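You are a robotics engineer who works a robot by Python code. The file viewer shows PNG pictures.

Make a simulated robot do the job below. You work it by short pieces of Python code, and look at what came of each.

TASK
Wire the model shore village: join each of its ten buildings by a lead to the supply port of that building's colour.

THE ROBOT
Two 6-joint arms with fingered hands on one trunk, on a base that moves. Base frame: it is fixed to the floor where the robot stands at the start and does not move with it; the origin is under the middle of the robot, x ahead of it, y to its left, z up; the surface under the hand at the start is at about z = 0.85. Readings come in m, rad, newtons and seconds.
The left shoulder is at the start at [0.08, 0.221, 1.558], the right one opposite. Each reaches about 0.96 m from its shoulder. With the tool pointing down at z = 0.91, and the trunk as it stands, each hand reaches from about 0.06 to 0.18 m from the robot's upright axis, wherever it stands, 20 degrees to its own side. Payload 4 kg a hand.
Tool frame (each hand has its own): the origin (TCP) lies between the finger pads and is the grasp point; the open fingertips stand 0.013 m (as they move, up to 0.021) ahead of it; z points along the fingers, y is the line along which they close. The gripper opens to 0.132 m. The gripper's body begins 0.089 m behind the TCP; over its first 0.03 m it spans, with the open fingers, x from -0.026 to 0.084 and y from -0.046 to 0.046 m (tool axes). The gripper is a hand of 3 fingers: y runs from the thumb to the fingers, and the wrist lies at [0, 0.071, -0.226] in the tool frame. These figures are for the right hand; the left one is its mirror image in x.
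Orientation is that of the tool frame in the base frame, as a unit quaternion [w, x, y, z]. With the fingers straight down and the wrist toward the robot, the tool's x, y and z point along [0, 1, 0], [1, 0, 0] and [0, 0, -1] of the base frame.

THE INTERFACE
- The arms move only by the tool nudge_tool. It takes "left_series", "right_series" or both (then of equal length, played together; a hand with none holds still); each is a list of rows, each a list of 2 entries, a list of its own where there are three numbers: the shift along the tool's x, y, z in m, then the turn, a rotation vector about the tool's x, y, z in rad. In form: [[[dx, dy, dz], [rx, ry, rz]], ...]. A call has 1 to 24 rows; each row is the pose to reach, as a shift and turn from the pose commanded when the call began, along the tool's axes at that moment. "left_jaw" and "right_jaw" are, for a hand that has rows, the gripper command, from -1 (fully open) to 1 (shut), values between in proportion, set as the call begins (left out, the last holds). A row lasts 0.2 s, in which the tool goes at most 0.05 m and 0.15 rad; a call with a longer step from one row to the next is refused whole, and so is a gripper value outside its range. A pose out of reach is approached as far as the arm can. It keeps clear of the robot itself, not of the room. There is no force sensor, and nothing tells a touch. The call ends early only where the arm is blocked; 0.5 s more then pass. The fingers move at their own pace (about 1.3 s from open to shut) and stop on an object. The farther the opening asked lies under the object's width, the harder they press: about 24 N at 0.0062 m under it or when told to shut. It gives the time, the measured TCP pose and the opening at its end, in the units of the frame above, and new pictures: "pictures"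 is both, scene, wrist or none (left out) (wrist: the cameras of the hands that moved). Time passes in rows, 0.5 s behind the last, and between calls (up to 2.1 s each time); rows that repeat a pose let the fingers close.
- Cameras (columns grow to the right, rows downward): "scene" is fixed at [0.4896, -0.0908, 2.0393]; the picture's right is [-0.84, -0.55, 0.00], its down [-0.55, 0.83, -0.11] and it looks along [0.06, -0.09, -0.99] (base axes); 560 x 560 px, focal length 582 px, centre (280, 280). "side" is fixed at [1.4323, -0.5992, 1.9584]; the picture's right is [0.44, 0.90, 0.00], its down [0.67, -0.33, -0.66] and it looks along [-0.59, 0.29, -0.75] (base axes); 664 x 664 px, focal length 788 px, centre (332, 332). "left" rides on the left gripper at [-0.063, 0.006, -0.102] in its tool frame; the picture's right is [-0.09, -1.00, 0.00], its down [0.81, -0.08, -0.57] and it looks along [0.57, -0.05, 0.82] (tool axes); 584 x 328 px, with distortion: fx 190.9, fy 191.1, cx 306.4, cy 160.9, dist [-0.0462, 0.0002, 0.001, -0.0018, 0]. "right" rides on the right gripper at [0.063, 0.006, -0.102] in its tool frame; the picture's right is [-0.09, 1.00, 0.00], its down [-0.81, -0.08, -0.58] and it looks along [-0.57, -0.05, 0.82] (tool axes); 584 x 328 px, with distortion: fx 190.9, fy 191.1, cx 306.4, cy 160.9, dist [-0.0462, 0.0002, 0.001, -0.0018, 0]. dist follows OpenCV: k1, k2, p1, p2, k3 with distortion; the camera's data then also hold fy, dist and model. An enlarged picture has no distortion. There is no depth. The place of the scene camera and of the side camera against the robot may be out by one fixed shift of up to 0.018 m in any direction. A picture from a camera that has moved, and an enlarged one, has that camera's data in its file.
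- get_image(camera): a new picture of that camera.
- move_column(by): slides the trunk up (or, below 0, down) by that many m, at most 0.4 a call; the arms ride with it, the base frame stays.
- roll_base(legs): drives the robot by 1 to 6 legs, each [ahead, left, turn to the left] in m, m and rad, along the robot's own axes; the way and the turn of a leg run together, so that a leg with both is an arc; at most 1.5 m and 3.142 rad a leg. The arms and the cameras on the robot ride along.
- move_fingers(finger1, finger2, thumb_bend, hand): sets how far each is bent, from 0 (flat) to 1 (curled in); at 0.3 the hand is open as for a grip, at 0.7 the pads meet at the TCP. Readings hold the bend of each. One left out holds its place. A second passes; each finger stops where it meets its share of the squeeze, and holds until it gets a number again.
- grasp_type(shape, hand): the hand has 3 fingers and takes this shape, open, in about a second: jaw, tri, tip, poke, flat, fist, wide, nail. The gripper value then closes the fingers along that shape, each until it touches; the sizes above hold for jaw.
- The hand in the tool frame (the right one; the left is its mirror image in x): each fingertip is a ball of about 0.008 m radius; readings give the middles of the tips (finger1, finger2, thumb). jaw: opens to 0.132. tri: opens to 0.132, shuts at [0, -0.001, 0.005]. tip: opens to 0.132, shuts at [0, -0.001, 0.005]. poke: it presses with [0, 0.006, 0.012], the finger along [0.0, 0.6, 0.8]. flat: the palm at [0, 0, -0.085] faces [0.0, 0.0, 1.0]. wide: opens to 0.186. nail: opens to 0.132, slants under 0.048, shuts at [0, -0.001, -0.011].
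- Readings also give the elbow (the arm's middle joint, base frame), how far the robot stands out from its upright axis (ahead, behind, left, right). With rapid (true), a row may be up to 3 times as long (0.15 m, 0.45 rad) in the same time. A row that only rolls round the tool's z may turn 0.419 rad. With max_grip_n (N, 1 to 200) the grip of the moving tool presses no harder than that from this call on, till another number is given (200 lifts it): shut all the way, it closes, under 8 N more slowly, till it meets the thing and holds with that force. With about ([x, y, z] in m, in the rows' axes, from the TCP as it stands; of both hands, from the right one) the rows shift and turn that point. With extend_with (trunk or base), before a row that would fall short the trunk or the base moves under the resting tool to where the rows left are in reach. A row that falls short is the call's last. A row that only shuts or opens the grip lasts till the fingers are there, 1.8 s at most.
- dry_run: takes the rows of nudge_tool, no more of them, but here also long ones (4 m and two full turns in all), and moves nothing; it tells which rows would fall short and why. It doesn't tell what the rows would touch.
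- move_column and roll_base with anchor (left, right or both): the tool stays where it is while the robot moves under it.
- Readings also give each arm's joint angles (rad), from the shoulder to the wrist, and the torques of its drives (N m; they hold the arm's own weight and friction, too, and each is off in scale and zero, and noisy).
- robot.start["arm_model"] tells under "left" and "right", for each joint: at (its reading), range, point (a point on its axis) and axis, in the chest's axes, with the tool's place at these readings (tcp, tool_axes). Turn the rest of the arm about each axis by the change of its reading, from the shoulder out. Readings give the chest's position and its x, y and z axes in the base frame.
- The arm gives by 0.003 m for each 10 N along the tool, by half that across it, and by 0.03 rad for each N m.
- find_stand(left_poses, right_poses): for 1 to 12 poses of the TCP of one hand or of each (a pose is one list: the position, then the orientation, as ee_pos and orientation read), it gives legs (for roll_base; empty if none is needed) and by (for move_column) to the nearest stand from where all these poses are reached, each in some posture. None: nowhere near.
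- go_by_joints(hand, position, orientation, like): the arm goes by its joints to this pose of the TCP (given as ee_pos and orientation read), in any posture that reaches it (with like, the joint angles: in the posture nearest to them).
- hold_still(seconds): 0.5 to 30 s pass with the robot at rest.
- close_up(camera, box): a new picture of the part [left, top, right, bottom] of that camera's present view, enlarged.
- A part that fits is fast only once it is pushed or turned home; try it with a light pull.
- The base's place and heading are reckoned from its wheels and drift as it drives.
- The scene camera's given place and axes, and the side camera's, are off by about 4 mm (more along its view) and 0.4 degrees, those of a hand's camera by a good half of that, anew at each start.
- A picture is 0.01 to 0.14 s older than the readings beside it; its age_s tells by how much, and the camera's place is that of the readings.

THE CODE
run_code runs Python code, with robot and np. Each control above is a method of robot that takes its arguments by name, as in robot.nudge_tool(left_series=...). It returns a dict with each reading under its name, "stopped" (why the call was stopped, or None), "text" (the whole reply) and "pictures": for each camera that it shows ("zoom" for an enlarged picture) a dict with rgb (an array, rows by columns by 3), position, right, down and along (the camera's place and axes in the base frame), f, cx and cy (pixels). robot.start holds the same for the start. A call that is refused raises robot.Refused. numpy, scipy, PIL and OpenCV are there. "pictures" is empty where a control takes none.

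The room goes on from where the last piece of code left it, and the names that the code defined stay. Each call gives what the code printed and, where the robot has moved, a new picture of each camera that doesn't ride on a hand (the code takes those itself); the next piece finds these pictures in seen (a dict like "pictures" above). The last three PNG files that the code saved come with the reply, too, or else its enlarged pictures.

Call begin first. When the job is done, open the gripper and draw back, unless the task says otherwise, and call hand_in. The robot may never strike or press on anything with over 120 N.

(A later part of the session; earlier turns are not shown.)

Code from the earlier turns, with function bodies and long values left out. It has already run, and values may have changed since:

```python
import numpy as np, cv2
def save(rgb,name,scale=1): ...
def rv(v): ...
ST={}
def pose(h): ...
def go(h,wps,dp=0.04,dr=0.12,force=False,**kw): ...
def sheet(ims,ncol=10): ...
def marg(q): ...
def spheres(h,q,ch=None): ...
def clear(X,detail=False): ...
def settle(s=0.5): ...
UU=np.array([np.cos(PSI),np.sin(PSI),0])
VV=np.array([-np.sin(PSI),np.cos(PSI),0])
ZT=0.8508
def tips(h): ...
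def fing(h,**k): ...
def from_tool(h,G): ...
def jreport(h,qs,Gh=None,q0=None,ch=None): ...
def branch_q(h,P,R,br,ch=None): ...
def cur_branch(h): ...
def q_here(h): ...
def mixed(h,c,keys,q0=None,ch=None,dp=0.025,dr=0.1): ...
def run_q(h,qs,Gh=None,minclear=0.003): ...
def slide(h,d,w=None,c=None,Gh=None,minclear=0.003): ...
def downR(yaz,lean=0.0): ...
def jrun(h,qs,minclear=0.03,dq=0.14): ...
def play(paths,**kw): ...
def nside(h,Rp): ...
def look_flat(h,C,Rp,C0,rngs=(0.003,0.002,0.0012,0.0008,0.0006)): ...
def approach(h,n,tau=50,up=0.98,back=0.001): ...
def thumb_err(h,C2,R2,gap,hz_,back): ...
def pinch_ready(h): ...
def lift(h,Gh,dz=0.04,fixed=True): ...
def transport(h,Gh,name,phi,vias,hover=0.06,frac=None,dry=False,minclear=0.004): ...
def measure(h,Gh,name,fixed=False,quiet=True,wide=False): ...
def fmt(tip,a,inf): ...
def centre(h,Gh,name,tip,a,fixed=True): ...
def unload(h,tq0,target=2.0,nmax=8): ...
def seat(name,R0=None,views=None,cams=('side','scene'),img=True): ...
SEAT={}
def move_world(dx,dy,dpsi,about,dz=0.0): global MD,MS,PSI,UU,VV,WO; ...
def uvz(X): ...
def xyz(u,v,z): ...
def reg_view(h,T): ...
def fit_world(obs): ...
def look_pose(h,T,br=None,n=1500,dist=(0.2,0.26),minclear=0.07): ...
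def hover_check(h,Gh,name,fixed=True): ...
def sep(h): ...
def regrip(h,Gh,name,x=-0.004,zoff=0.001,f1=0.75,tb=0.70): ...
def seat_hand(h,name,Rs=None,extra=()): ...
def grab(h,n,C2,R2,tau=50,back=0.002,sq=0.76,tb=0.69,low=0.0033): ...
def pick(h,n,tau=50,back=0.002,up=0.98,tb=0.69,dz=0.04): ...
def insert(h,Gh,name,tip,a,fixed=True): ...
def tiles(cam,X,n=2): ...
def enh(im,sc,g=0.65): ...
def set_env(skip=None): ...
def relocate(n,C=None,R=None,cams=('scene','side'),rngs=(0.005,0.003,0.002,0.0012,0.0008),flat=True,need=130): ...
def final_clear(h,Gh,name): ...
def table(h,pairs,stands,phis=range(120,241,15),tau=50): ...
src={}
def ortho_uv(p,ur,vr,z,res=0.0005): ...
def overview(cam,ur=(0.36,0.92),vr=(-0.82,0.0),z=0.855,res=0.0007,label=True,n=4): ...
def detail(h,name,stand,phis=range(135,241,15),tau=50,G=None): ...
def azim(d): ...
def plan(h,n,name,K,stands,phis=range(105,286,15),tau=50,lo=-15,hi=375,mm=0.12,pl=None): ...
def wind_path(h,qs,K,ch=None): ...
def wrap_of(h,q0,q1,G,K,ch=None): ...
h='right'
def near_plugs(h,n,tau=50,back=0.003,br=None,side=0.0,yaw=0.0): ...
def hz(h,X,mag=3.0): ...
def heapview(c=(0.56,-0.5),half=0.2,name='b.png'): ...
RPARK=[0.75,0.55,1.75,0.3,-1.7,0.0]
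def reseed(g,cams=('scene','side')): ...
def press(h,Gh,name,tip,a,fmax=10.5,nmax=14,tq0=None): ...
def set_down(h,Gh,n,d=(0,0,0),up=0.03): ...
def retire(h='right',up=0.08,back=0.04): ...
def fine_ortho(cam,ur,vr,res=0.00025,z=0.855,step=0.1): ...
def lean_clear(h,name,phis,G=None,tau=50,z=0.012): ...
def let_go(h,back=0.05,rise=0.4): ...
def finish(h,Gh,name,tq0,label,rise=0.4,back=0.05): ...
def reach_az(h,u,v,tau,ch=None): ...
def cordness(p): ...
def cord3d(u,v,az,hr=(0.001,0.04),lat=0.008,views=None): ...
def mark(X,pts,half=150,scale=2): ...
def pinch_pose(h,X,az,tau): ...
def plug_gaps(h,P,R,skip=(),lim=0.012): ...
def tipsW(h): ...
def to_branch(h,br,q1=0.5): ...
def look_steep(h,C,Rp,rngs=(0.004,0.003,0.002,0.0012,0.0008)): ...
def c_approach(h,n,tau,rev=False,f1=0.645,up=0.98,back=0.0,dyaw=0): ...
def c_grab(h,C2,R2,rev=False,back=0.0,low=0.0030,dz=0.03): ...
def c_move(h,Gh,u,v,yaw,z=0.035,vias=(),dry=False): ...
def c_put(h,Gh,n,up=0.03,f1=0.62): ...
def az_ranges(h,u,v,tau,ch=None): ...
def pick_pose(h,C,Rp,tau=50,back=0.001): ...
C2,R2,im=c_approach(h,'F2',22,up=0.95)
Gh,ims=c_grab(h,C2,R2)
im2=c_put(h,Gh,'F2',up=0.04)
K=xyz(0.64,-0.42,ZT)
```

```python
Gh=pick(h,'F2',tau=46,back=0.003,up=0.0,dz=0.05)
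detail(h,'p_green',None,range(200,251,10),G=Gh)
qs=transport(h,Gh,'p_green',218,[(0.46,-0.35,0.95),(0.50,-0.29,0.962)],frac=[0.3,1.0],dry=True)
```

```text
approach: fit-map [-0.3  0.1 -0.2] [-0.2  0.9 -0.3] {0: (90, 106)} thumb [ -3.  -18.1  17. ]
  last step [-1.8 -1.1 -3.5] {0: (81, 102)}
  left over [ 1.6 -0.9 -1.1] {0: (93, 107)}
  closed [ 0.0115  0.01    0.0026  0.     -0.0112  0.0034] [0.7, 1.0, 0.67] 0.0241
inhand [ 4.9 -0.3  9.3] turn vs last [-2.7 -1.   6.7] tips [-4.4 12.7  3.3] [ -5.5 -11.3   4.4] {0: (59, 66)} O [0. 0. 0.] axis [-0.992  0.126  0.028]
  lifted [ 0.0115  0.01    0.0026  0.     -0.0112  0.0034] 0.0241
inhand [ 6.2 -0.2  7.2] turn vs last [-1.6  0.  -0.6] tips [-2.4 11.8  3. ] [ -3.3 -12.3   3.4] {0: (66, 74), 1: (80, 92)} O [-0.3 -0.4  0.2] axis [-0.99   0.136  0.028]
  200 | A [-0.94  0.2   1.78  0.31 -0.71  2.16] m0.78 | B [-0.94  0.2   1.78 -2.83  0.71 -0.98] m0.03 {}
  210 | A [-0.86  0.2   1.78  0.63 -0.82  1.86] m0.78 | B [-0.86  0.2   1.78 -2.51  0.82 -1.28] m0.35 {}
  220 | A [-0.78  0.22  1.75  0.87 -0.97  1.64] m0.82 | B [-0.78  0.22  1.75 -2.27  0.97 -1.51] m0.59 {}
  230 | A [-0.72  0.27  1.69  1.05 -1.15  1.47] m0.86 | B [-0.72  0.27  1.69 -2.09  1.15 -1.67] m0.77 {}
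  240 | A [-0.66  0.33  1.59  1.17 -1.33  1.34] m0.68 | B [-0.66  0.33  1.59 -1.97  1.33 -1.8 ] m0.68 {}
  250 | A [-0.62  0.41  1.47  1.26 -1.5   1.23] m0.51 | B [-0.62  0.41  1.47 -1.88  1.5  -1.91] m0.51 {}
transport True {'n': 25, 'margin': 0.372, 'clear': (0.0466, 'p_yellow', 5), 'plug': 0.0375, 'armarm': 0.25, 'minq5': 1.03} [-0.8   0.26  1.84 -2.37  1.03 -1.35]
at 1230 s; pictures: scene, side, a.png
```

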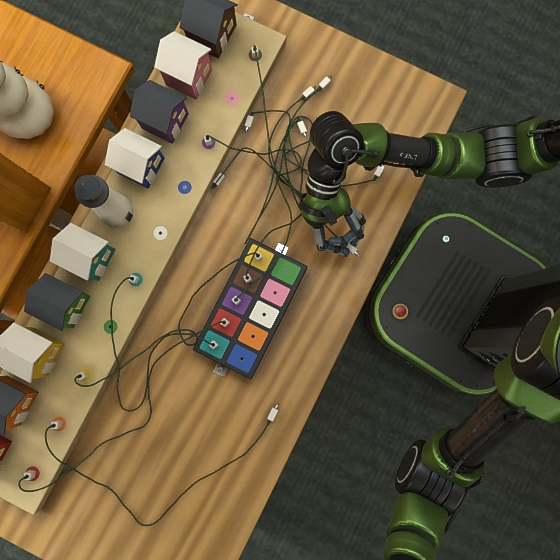

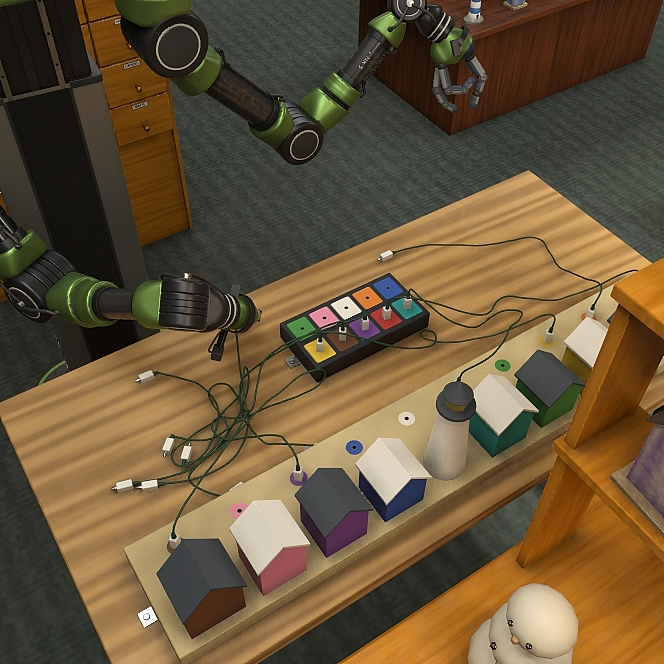

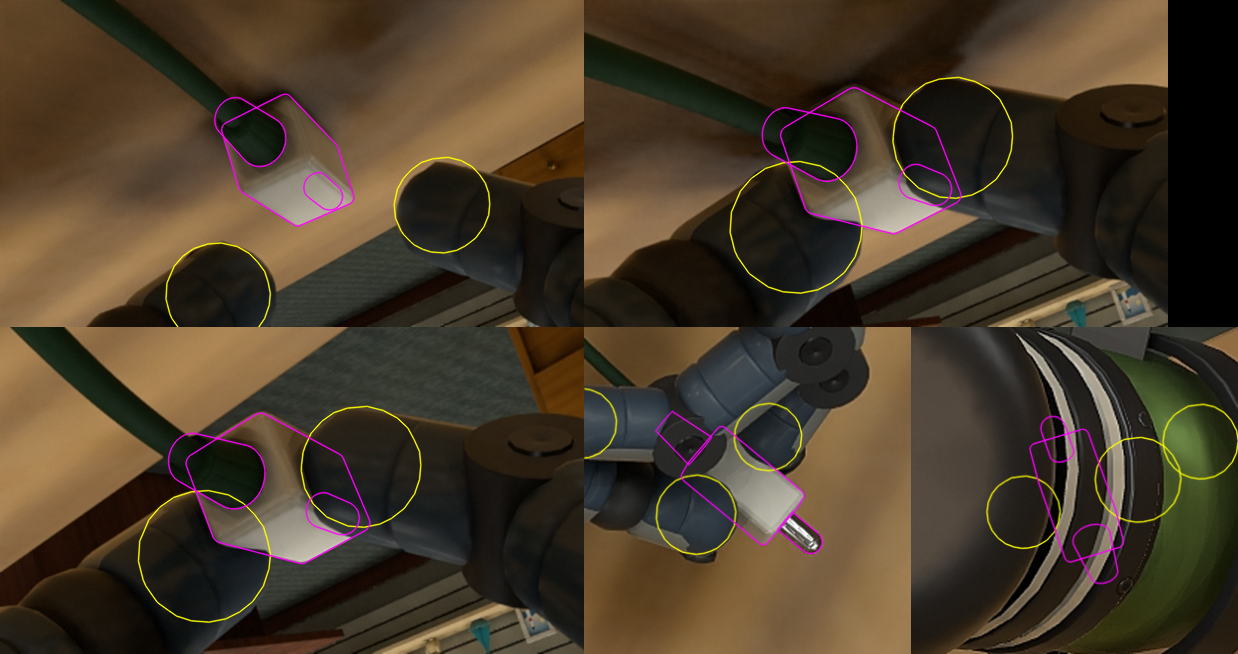

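```python
transport(h,Gh,'p_green',213,[(0.48,-0.365,0.94),(0.515,-0.31,0.957)],frac=[0.4,1.0]); print(sep(h))
Gh,tip,a_=hover_check(h,Gh,'p_green',fixed=True); final_clear(h,Gh,'p_green')
heapview((0.6,-0.42),0.22)
```

```text
transport True {'n': 25, 'margin': 0.37, 'clear': (0.0477, 'p_yellow', 5), 'plug': 0.0375, 'armarm': 0.245, 'minq5': 0.96} [-0.84  0.25  1.86 -2.49  0.96 -1.25]
0.0256
inhand [6.9 0.1 6.5] turn vs last [ 0.3  1.  -2.4] tips [-2.  12.6  3.1] [ -1.9 -13.    3.2] {0: (73, 111), 1: (77, 104), 2: (100, 122)} O [ 0.2  1.2 -0.7] axis [-0.011  0.043 -0.999]
pin tip mm [ 0.6   1.21 38.3 ] tilt deg [2.5 0.9] reg [ 0.3  1.4 -0.7  0.7  3.8 -0. ] {'p_purple': 72, 'p_brown': 54, 'p_yellow': 75, 'p_white': 67, 'p_pink': 52, 'p_green': 62, 'p_teal': 42, 'p_red': 50, 'p_blue': 72, 'p_orange': 72} sd [0.09 0.05 0.14]
final clearance {'box': (0.0029, 5)} marg 0.38
at 1237 s; pictures: scene, side, a.png, b.png
```

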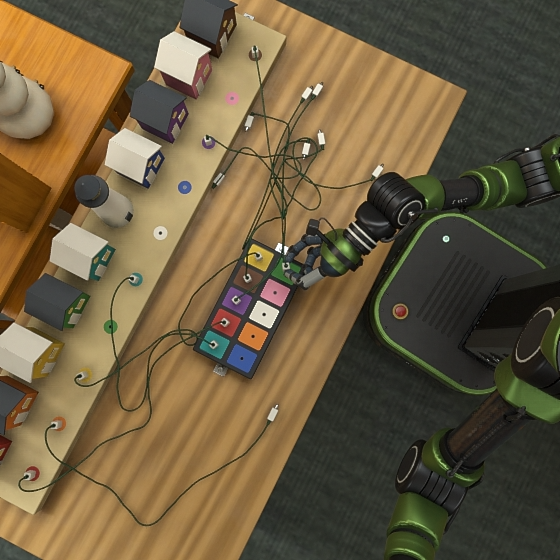

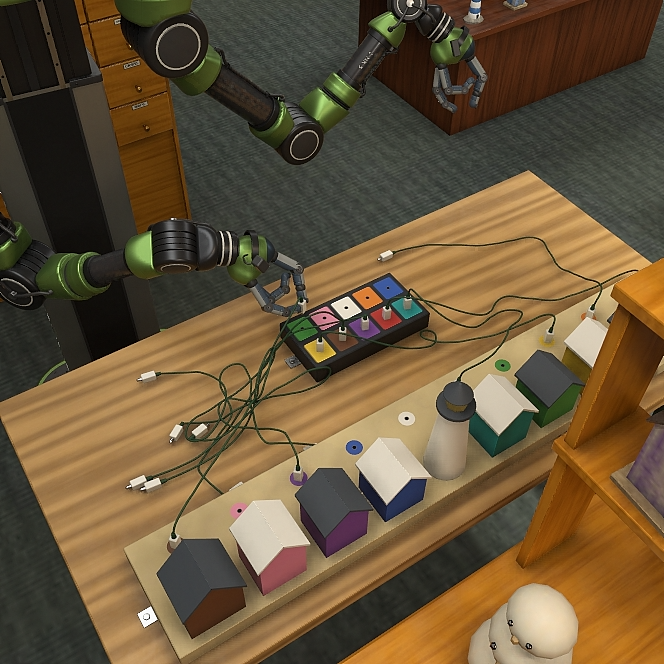

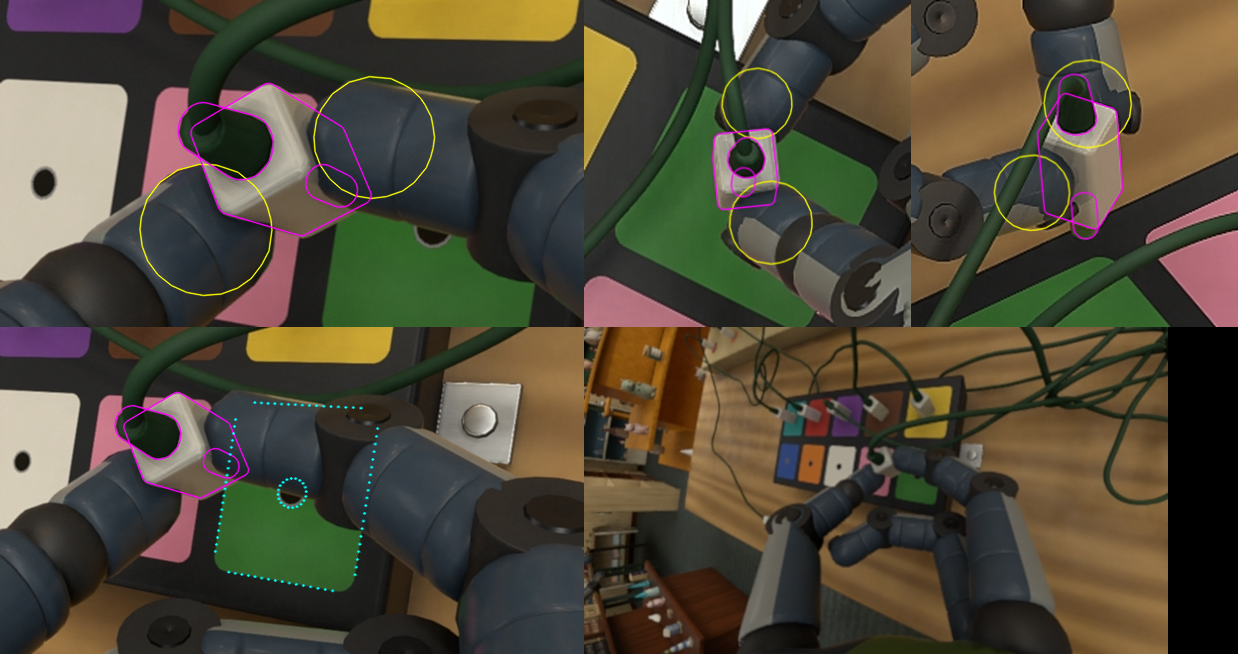

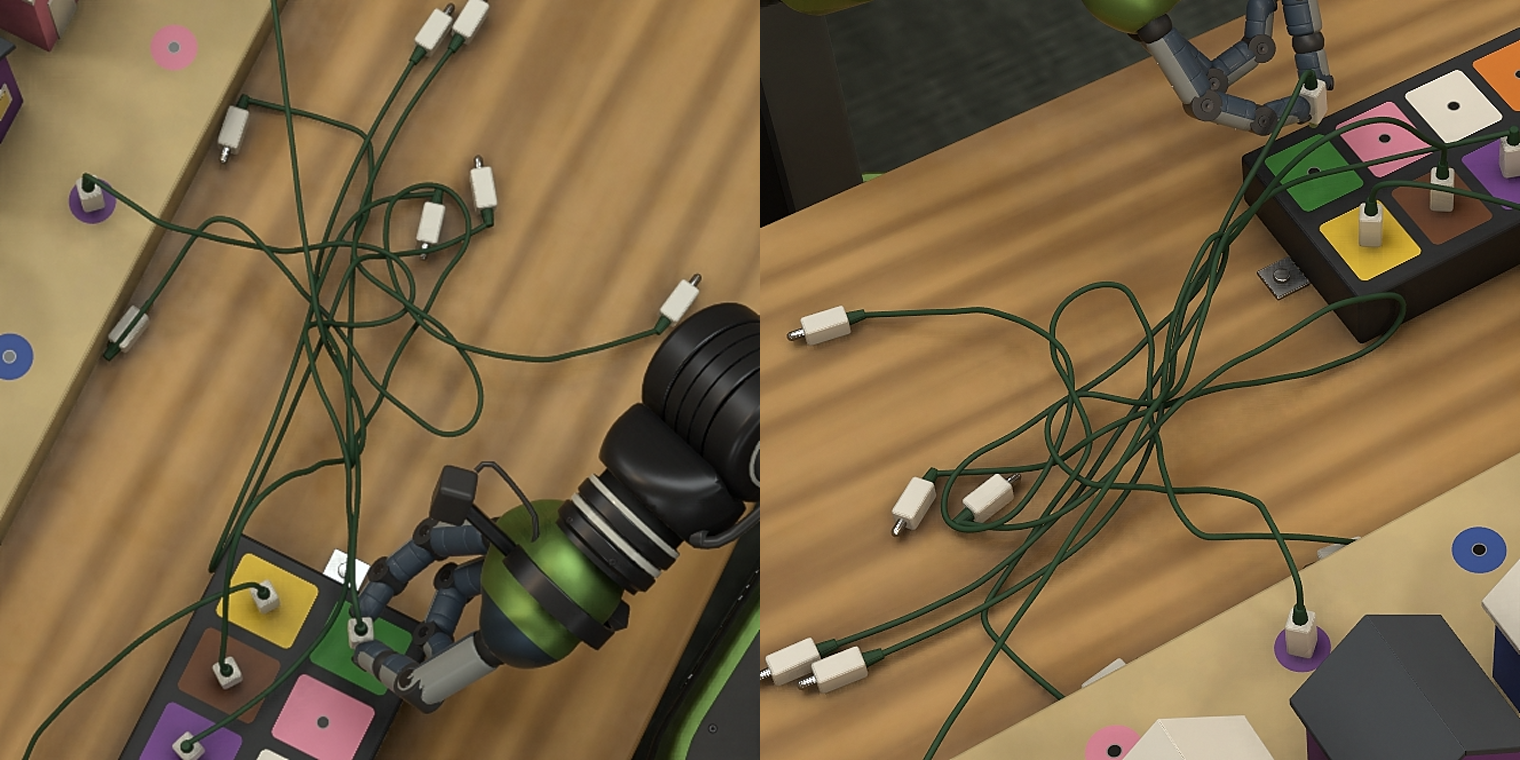

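```python
Gh,tip,a_,tq0,res=insert(h,Gh,'p_green',tip,a_)
im=seat('p_green',from_tool(h,Gh)[1]); save(im,'b.png',1.5)
```

```text
8mm tip [-1.69 -1.09  9.67] tilt [-1.1 -1. ] reg 610 fit 208 f [-1.  12.3  2. ] th [ -0.9 -13.3   3.2]
  2mm tip [ 0.85 -0.45  1.16] tilt [-0.1 -1.2] reg 622 fit 90 f [-1.3 12.3  2.6] th [ -1.5 -13.3   2.8]
  2mm tip [-0.5   0.33  1.44] tilt [0.  0.3] reg 604 fit 89 f [-1.3 12.3  2.7] th [ -1.5 -13.3   2.7]
  2mm tip [ 0.17 -0.24  2.54] tilt [0.  0.3] reg 606 fit 89 f [-1.3 12.3  2.6] th [ -1.5 -13.3   2.7]
   0 F [ 0.6 -1.7  0.9] tip [-0.24 -0.52 -0.11] tilt [ 0.2 -0.5] reg 605 fit 91 f [-1.2 12.2  2.6] th [ -1.7 -13.3   2.8] 0.0256
   1 F [ 0.  -2.1  3.5] tip [-0.27 -0.52 -1.16] tilt [ 0.4 -0.7] reg 581 fit 90 f [-1.  12.2  2.5] th [ -1.6 -13.3   2.8] 0.0256
   2 F [-0.1 -2.8  5.6] tip [-0.29 -0.4  -2.38] tilt [ 1.3 -0.2] reg 591 fit 86 f [-0.7 12.3  2.5] th [ -1.4 -13.3   2.7] 0.0256
   3 F [-1.  -4.6  8.2] tip [-0.25 -0.26 -4.06] tilt [ 0.6 -1.3] reg 574 fit 86 f [-1.1 10.7  2.8] th [ -1.5 -13.1   2.8] 0.0238
   4 F [-1.2 -3.1  9.2] tip [-0.25 -0.43 -4.32] tilt [1.2 0. ] reg 583 fit 89 f [-0.7 10.7  2.6] th [ -1.  -13.1   2.7] 0.0238
   5 F [ 0.  -1.8 10.7] tip [-0.23 -0.36 -5.42] tilt [ 0.8 -0.9] reg 580 fit 87 f [-0.5 10.8  2.6] th [ -0.9 -13.    2.6] 0.0238
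   6 F [-0.7 -1.2  9.1] tip [-0.14 -0.31 -9.45] tilt [-0.2 -0.8] reg 609 fit 87 f [-0.8 10.9  2.7] th [ -0.9 -12.9   2.7] 0.0238
   7 F [ 0.1  1.  10. ] tip [-0.14 -0.29 -9.36] tilt [-0.2 -0.6] reg 604 fit 83 f [-1.4 11.9  2.4] th [ -0.6 -12.8   2.8] 0.0248
   8 F [ 1.   1.6 11.8] tip [-0.1  -0.61 -9.09] tilt [-0.1 -0.7] reg 584 fit 87 f [-0.4 12.1  2.1] th [ -1.  -12.6   2.1] 0.0247
   -> home
p_green centre height 12.55 lowest edge 0.29 tilt 2.0 xy [ 0.3 -0.2] {0: (85, 94), 1: (76, 121)}
at 1252 s; pictures: scene, side, a.png, b.png
```

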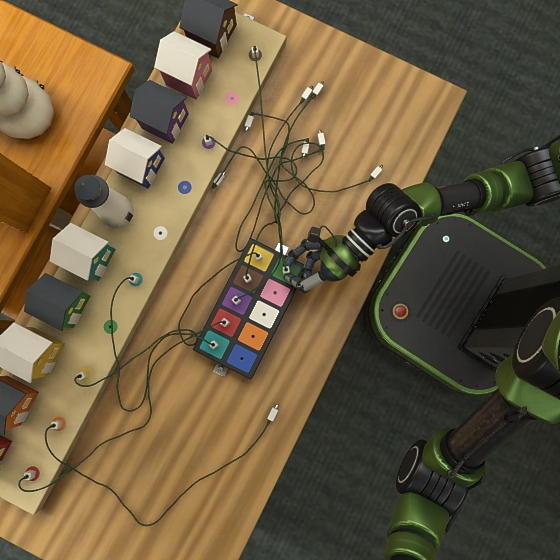

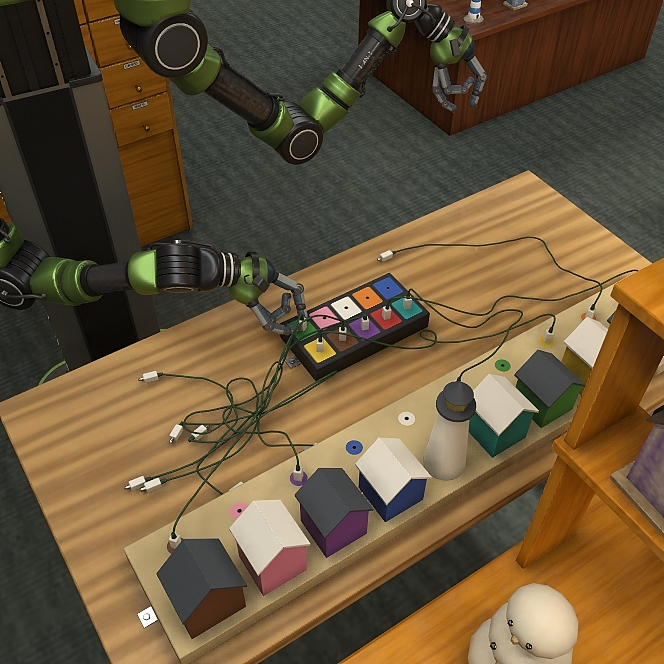

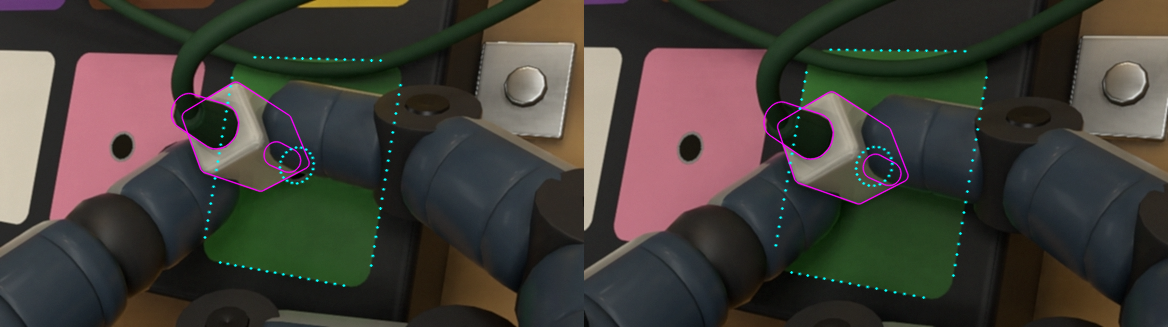

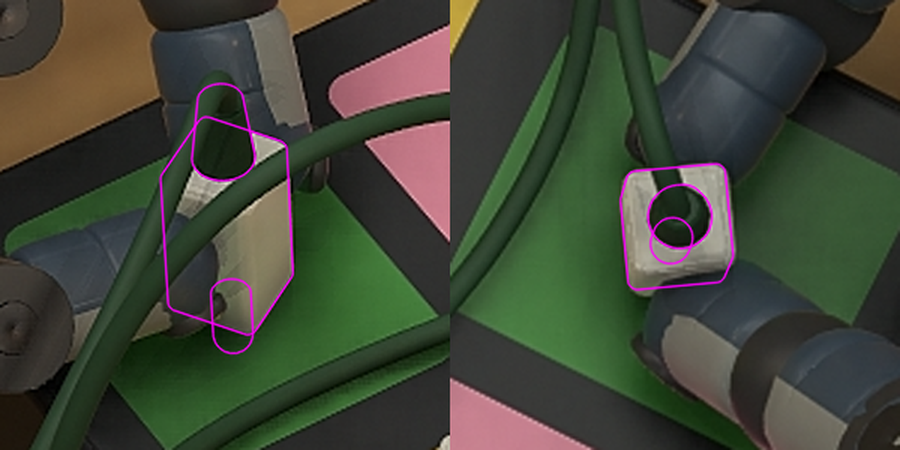

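```python
im=finish(h,Gh,'p_green',tq0,'F2',rise=0.5)
def retire(h='right',up=0.08,back=0.03):
    slide(h,np.array([0,0,up])-back*UU); P=pose(h)[0]; B=cur_branch(h)=='B'; q=q_here(h)
    w=np.array([0.3,-1.5,0.0]) if not B else np.array([2.4*np.sign(q[3]),1.6,0.3])
    qs,ok=mixed(h,np.zeros(3),[(np.r_[xyz(0.55,-0.65,0)[:2],max(P[2],1.05)],w)]); run_q(h,qs,minclear=0.02)
    jrun(h,[[0.7,0.7,1.55,w[0],1.7,0.3] if B else RPARK]); settle()
retire()
ims=[seat(n,SEAT[n][1]) for n in('p_green','p_purple','s_purple','s_brown')]
save(fine_ortho('scene',(0.44,0.82),(-0.68,-0.22),0.0003),'a.png'); save(fine_ortho('side',(0.44,0.82),(-0.68,-0.22),0.0003),'b.png')
```

```text
unloaded [ 0.8  0.  -1. ]
  pull [-1.4  0.3 -4.5] tip [-0.26 -0.25 -9.42] tilt [-1.7 -0.2] reg 596 fit 88 f [-2.5 11.8  2.3] th [ -2.1 -13.    3.6]
  reg [ 0.7  1.  -0. ] {'p_purple': 74, 'p_brown': 67, 'p_yellow': 66, 'p_white': 106, 'p_pink': 132, 'p_green': 109, 'p_teal': 41, 'p_red': 50, 'p_blue': 72, 'p_orange': 72}
p_green centre height 13.69 lowest edge 1.56 tilt 1.0 xy [-0.1 -0.6] {0: (132, 158)}
p_green centre height 12.49 lowest edge 0.35 tilt 1.1 xy [0.3 0. ] {0: (87, 116), 1: (87, 122)}
p_purple centre height 12.29 lowest edge 0.14 tilt 1.4 xy [ 0.1 -0.1] {0: (117, 156), 1: (74, 121)}
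s_purple centre height 12.46 lowest edge 0.2 tilt 2.0 xy [-0.4 -0. ] {0: (109, 148), 1: (64, 130)}
s_brown centre height 12.48 lowest edge 0.19 tilt 2.4 xy [-0.6  0.3] {0: (77, 119), 1: (105, 145)}
at 1273 s; pictures: scene, side, a.png, b.png
```

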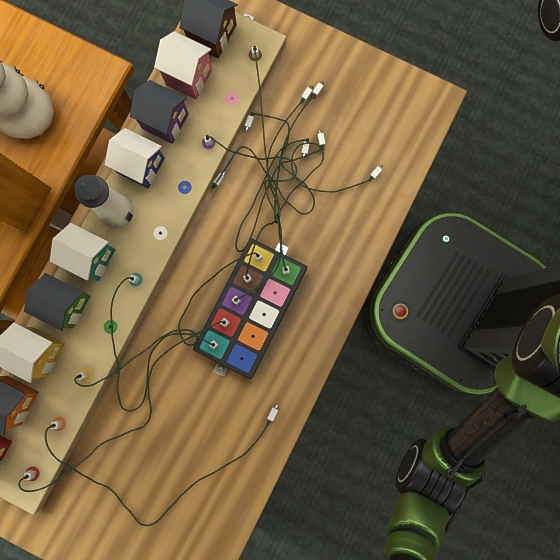

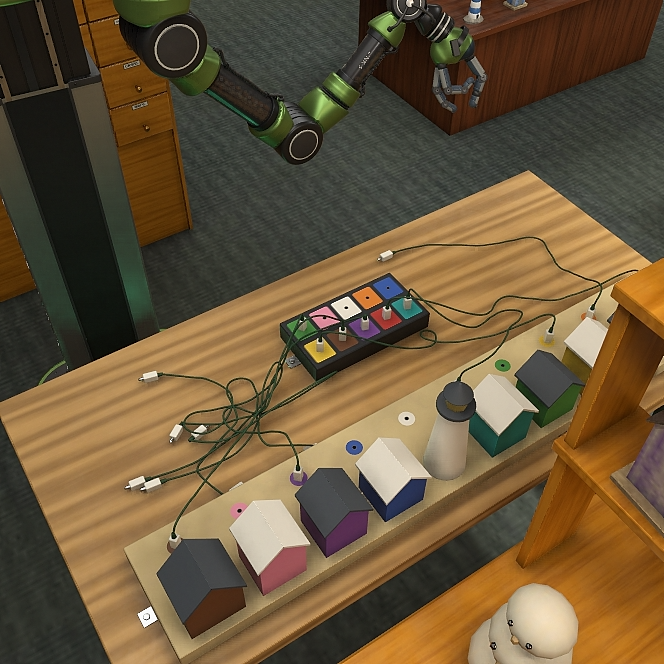

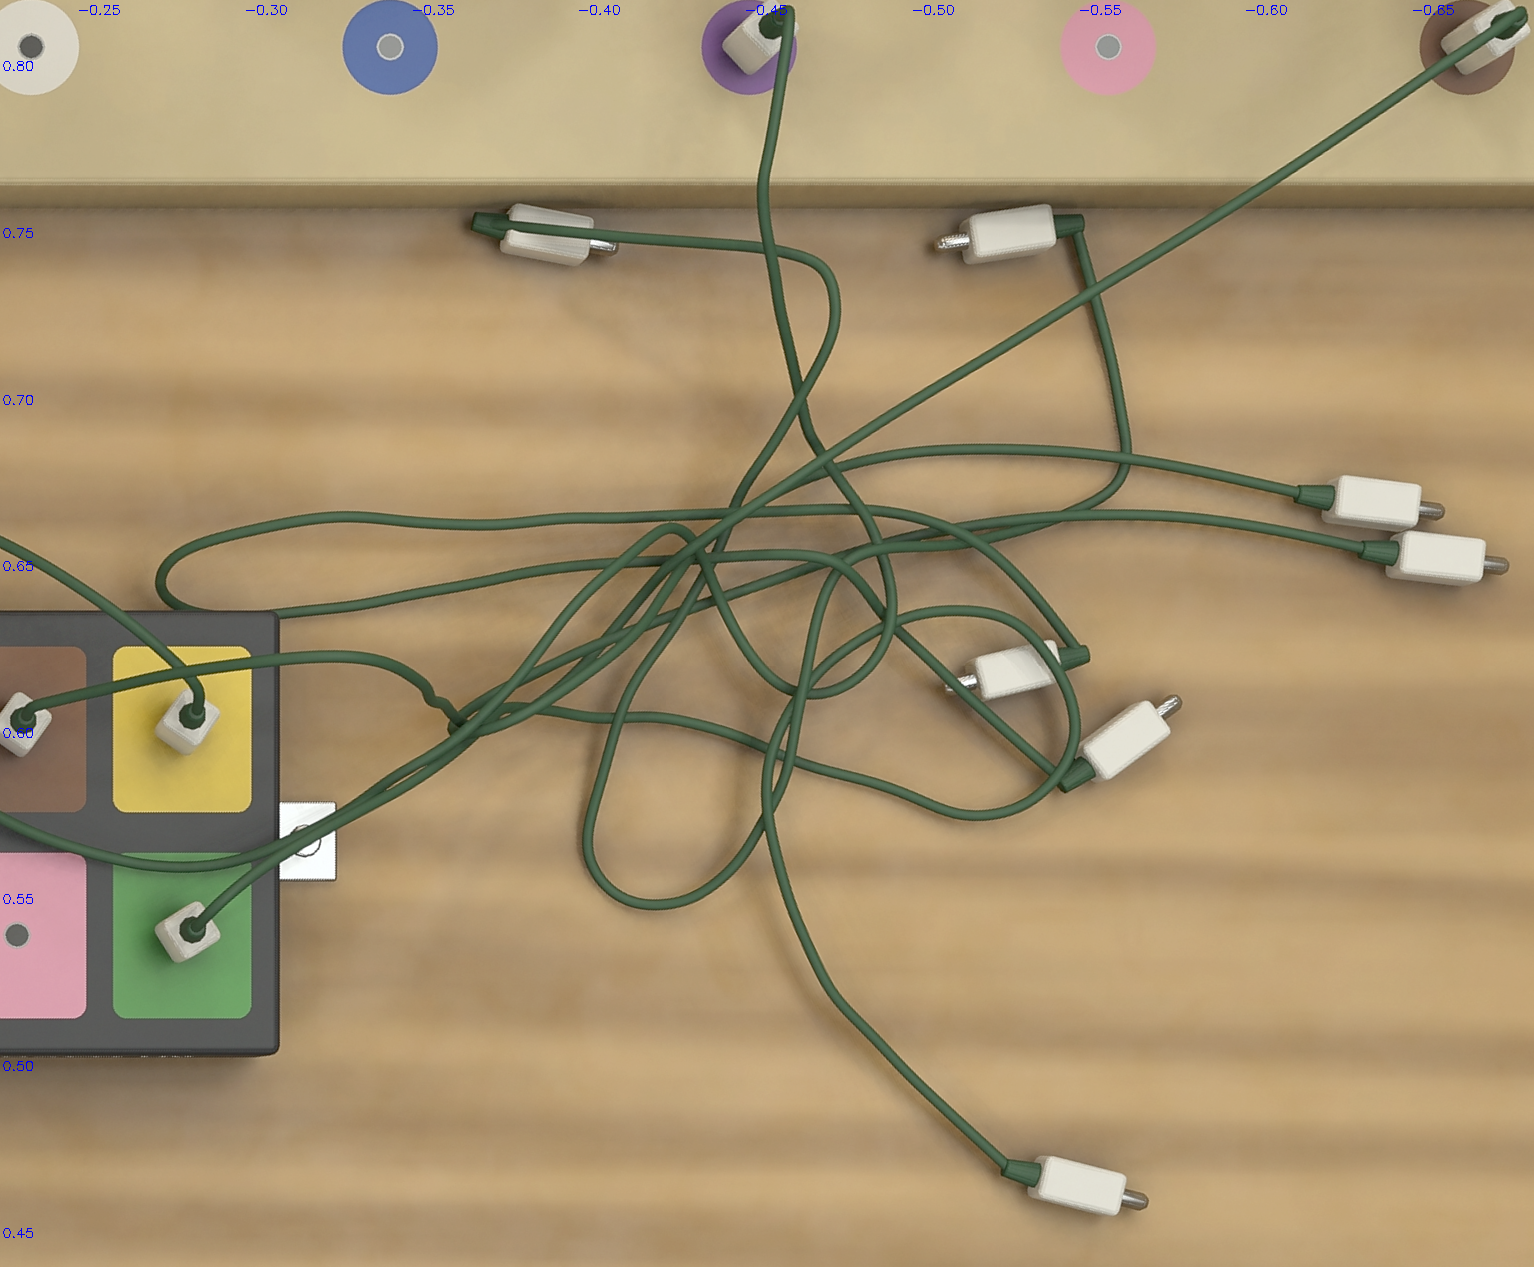

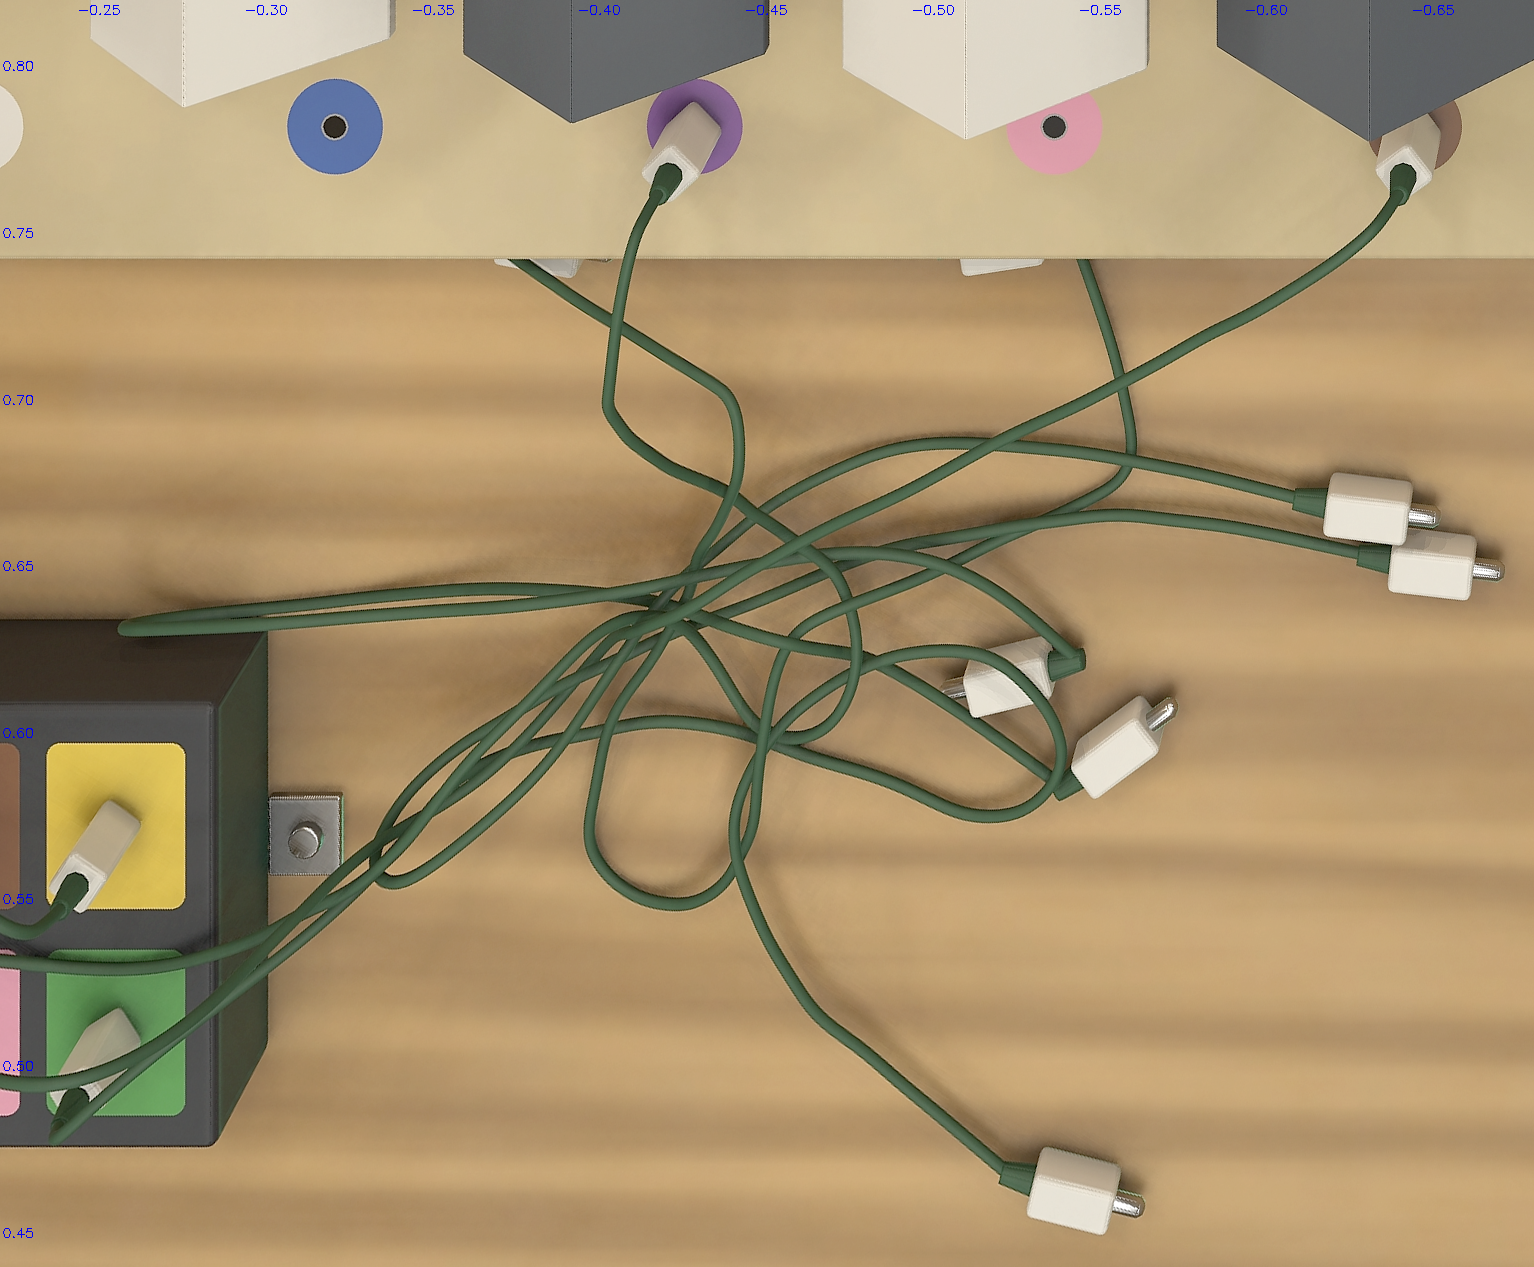

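```python
im=reseed({'F1':(.464,-.543,-105),'C1':(.618,-.526,103),'C2':(.598,-.558,-52),'B1':(.669,-.633,-97),'B2':(.652,-.653,-97)})
K=xyz(0.62,-0.42,ZT); plan('left','F1','s_green',K,[None,(0.09,-0.42,-0.27)],phis=range(100,276,10),lo=-200,hi=200,tau=48)
save(fine_ortho('scene',(0.56,0.88),(-0.30,0.16),0.0004),'a.png'); save(fine_ortho('side',(0.56,0.88),(-0.30,0.16),0.0004),'b.png')
```

```text
F1 uvz [ 0.4646 -0.5423  0.857 ] yaw(uv) -103.8 pitch,roll [0.3 0. ] {0: (152, 202), 1: (172, 210)}
C1 uvz [ 0.6187 -0.5235  0.8572] yaw(uv) 102.9 pitch,roll [1.3 0.4] {0: (130, 175), 1: (122, 188)}
C2 uvz [ 0.5975 -0.5554  0.857 ] yaw(uv) -53.5 pitch,roll [-0.1  2.4] {0: (150, 187), 1: (168, 187)}
B1 uvz [ 0.6688 -0.6304  0.8571] yaw(uv) -97.3 pitch,roll [ 0.6 -1.2] {0: (180, 203), 1: (150, 214)}
B2 uvz [ 0.6523 -0.6497  0.8571] yaw(uv) -96.6 pitch,roll [ 0.1 -1.2] {0: (185, 203), 1: (121, 201)}
== left F1 s_green
    None  | A m0.40 160:125 170:131 180:136 190:142 200:148 210:155 220:162 230:169 240:176 | B m0.09 160:125 170:131 180:136 190:142 200:148 210:155 220:162
    (0.09, -0.42, -0.27)  | A m0.47 150:120 160:125 170:131 180:136 190:142 200:148 210:155 220:162 230:169 240:176
at 1273 s; pictures: a.png, b.png
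```

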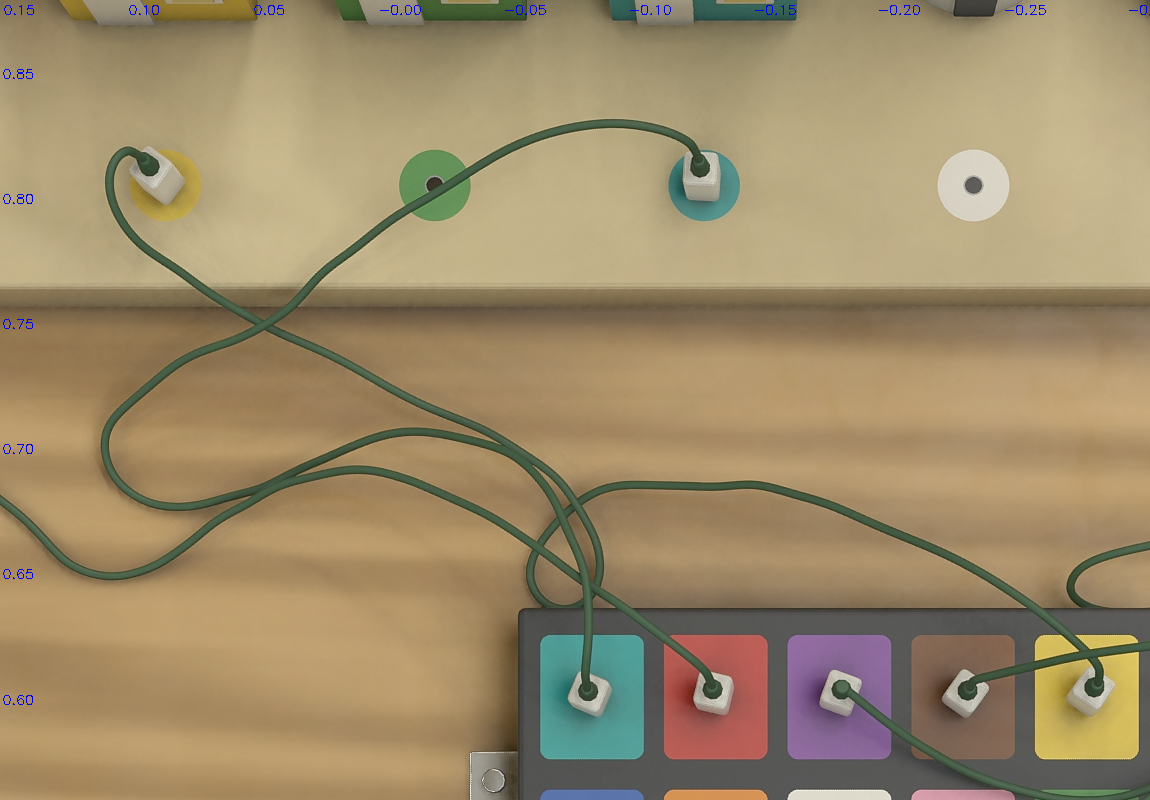

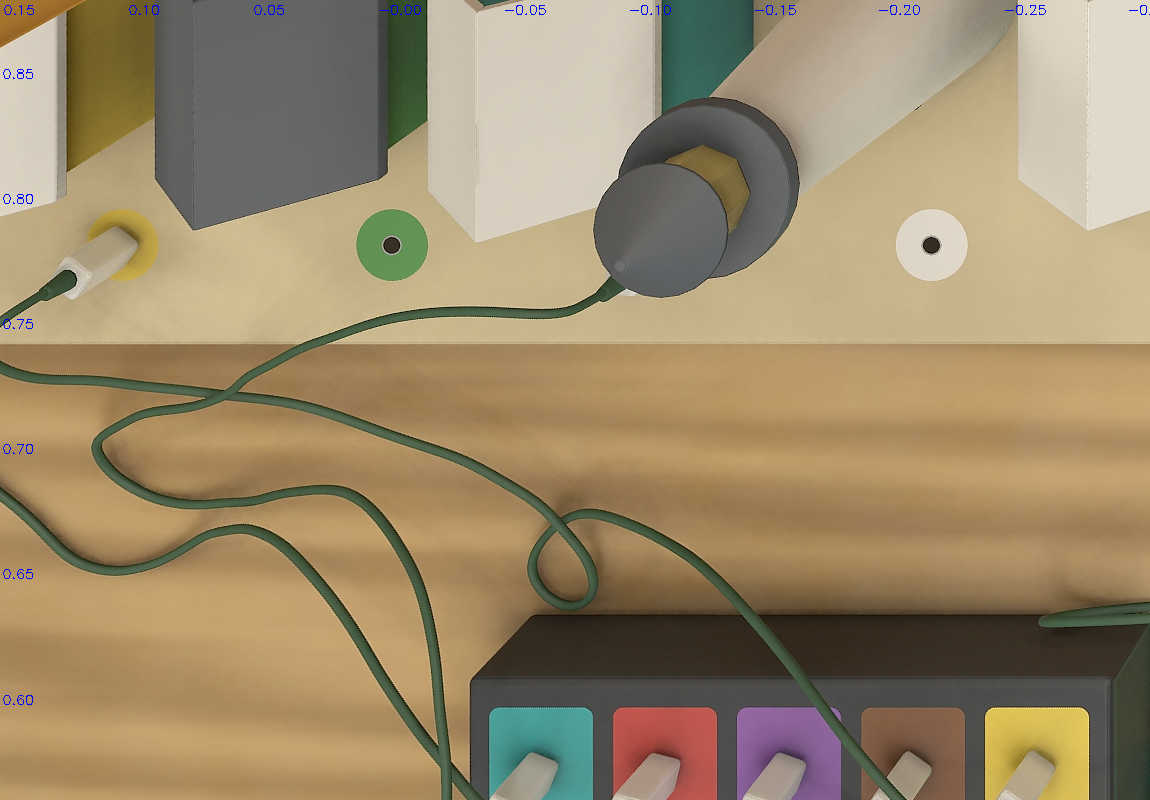

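```python
tp=[]
for u,v,az in[(0.829,-0.07,95),(0.815,-0.036,120),(0.797,-0.008,125),(0.777,0.022,130),(0.757,0.046,135)]:
    X,s=cord3d(u,v,az,hr=(0.034 if u>0.76 else 0.02,0.1),lat=0.004); tp.append(X); print(np.round(uvz(X),4),round(s,2))
save(mark(xyz(0.79,-0.01,0.9),tp,200,1.5),'a.png')
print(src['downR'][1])
for az in range(0,360,30):
    for ti in(0,15):
        R=downR(np.radians(az)); R=rv(-VV*np.radians(ti))@R; P=xyz(0.812,-0.025,0.898)-R@np.array([0,-0.075,0.004])
        s=''
        for br in'AB':
            q=branch_q('left',P,R,br)
            if q is not None and marg(q)>0.08: s+=f' {br}{np.round(q,2)}'
        if s: print(az,ti,'y->',round(azim(R[:,1])),s)
```

```text
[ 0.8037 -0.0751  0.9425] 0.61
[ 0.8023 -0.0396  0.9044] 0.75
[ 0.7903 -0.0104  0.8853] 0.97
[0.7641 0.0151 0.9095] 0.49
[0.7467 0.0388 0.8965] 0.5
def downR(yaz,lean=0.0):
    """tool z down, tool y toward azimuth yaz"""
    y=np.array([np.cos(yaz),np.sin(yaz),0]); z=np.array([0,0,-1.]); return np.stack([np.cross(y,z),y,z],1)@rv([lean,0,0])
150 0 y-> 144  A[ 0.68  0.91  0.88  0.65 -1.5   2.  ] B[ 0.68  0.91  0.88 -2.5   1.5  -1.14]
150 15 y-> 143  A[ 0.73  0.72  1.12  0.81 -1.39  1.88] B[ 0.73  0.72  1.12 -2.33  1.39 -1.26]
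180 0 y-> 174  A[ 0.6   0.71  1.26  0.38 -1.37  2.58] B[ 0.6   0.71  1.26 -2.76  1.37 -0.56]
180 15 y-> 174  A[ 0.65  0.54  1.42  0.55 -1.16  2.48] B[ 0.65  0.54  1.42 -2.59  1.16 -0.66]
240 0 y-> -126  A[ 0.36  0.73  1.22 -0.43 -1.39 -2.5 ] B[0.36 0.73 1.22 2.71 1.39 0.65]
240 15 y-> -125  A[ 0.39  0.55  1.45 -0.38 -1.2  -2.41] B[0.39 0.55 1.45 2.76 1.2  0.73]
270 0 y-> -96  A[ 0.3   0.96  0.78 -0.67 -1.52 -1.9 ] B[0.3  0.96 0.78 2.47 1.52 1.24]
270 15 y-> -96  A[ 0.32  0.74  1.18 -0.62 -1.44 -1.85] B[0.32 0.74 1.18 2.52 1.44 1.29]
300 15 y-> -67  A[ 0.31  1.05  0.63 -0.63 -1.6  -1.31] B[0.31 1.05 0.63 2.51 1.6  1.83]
at 1273 s; pictures: a.png
```

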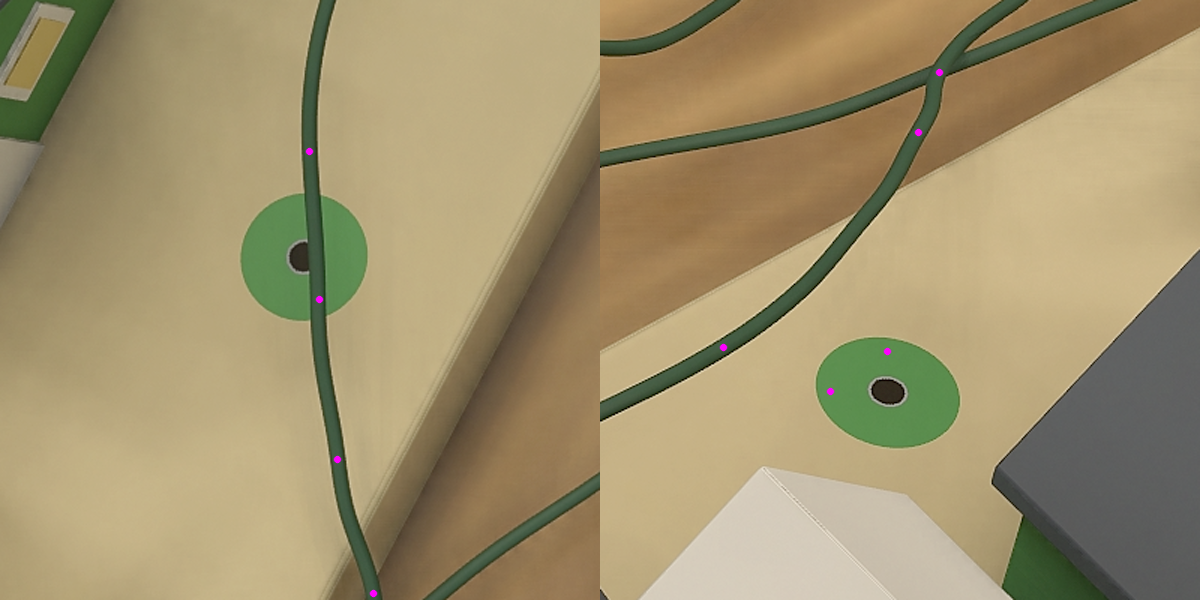

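```python
h='left'
fing(h,thumb_bend=0.35); fing(h,finger1=1.0,finger2=1.0); fing(h,finger1=1.0,finger2=1.0); print(tips(h),ST['left_bend'])
R=rv(-VV*np.radians(8))@downR(np.radians(152)); th=tips(h)[2]
P=xyz(0.812,-0.018,0.903)-R@th
q=branch_q(h,P+[0,0,0.1],R,'B'); print(np.round(q,2),jreport(h,[q],q0=q_here(h)))
qm=q.copy(); qm[:3]=[1.1,0.9,1.2]; print(jreport(h,[qm,q],q0=q_here(h)))
```

```text
[[-0.0118 -0.0226 -0.0421]
 [ 0.0123 -0.0222 -0.0433]
 [ 0.0004 -0.0667  0.0039]] [0.99, 1.0, 0.35]
[ 0.7   0.91  1.15 -2.43  1.59 -1.02] {'clear': (0.058, 'houses', np.int64(2)), 'plug': (9.0,), 'armarm': 0.448, 'track': [[0.29, 0.287, 1.033], [0.364, 0.277, 1.023], [0.439, 0.257, 1.016], [0.537, 0.214, 1.008], [0.609, 0.169, 1.004], [0.677, 0.113, 1.001], [0.757, 0.02, 0.999]]}
{'clear': (0.058, 'houses', np.int64(2)), 'plug': (9.0,), 'armarm': 0.448, 'track': [[0.29, 0.287, 1.033], [0.343, 0.29, 1.024], [0.413, 0.286, 1.016], [0.489, 0.273, 1.013], [0.57, 0.247, 1.014], [0.661, 0.165, 1.009], [0.757, 0.02, 0.999]]}
at 1277 s; pictures: scene, side
```

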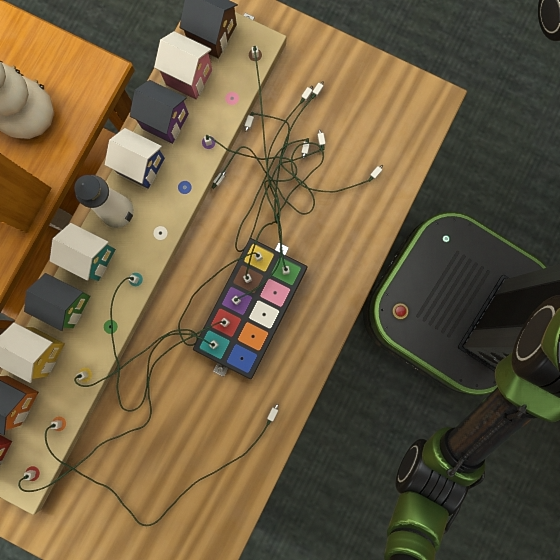

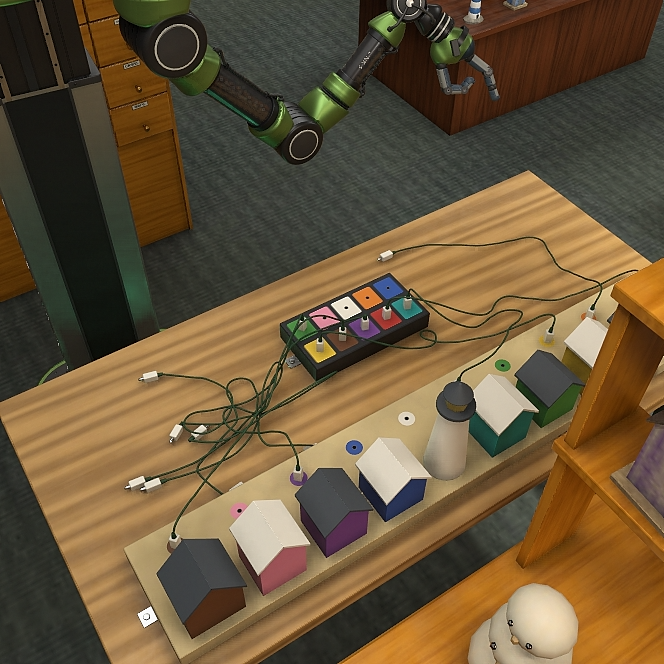

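```python
fing(h,thumb_bend=0.5); th=tips(h)[2]; print(th)
R=rv(-VV*np.radians(3))@downR(np.radians(152)); P=xyz(0.811,-0.012,0.903)-R@th
q=branch_q(h,P+[0,0,0.1],R,'B'); jrun(h,[q]); print(np.round(q,2), clear(spheres(h,branch_q(h,P,R,'B')),True))
go(h,[(P,R)],0.012); settle(); print(np.round(uvz(tipsW(h)[2]),4))
save(mark(xyz(0.79,-0.01,0.9),[np.r_[tipsW(h)[2],0.008]],260,1.3),'a.png')
```

```text
[-0.0001 -0.0428  0.0039]
[ 0.66  1.01  0.97 -2.49  1.59 -1.  ] (np.float64(0.0066917569342213115), 'board', np.int64(5))
[ 0.8112 -0.0104  0.9032]
at 1285 s; pictures: scene, side, a.png
```

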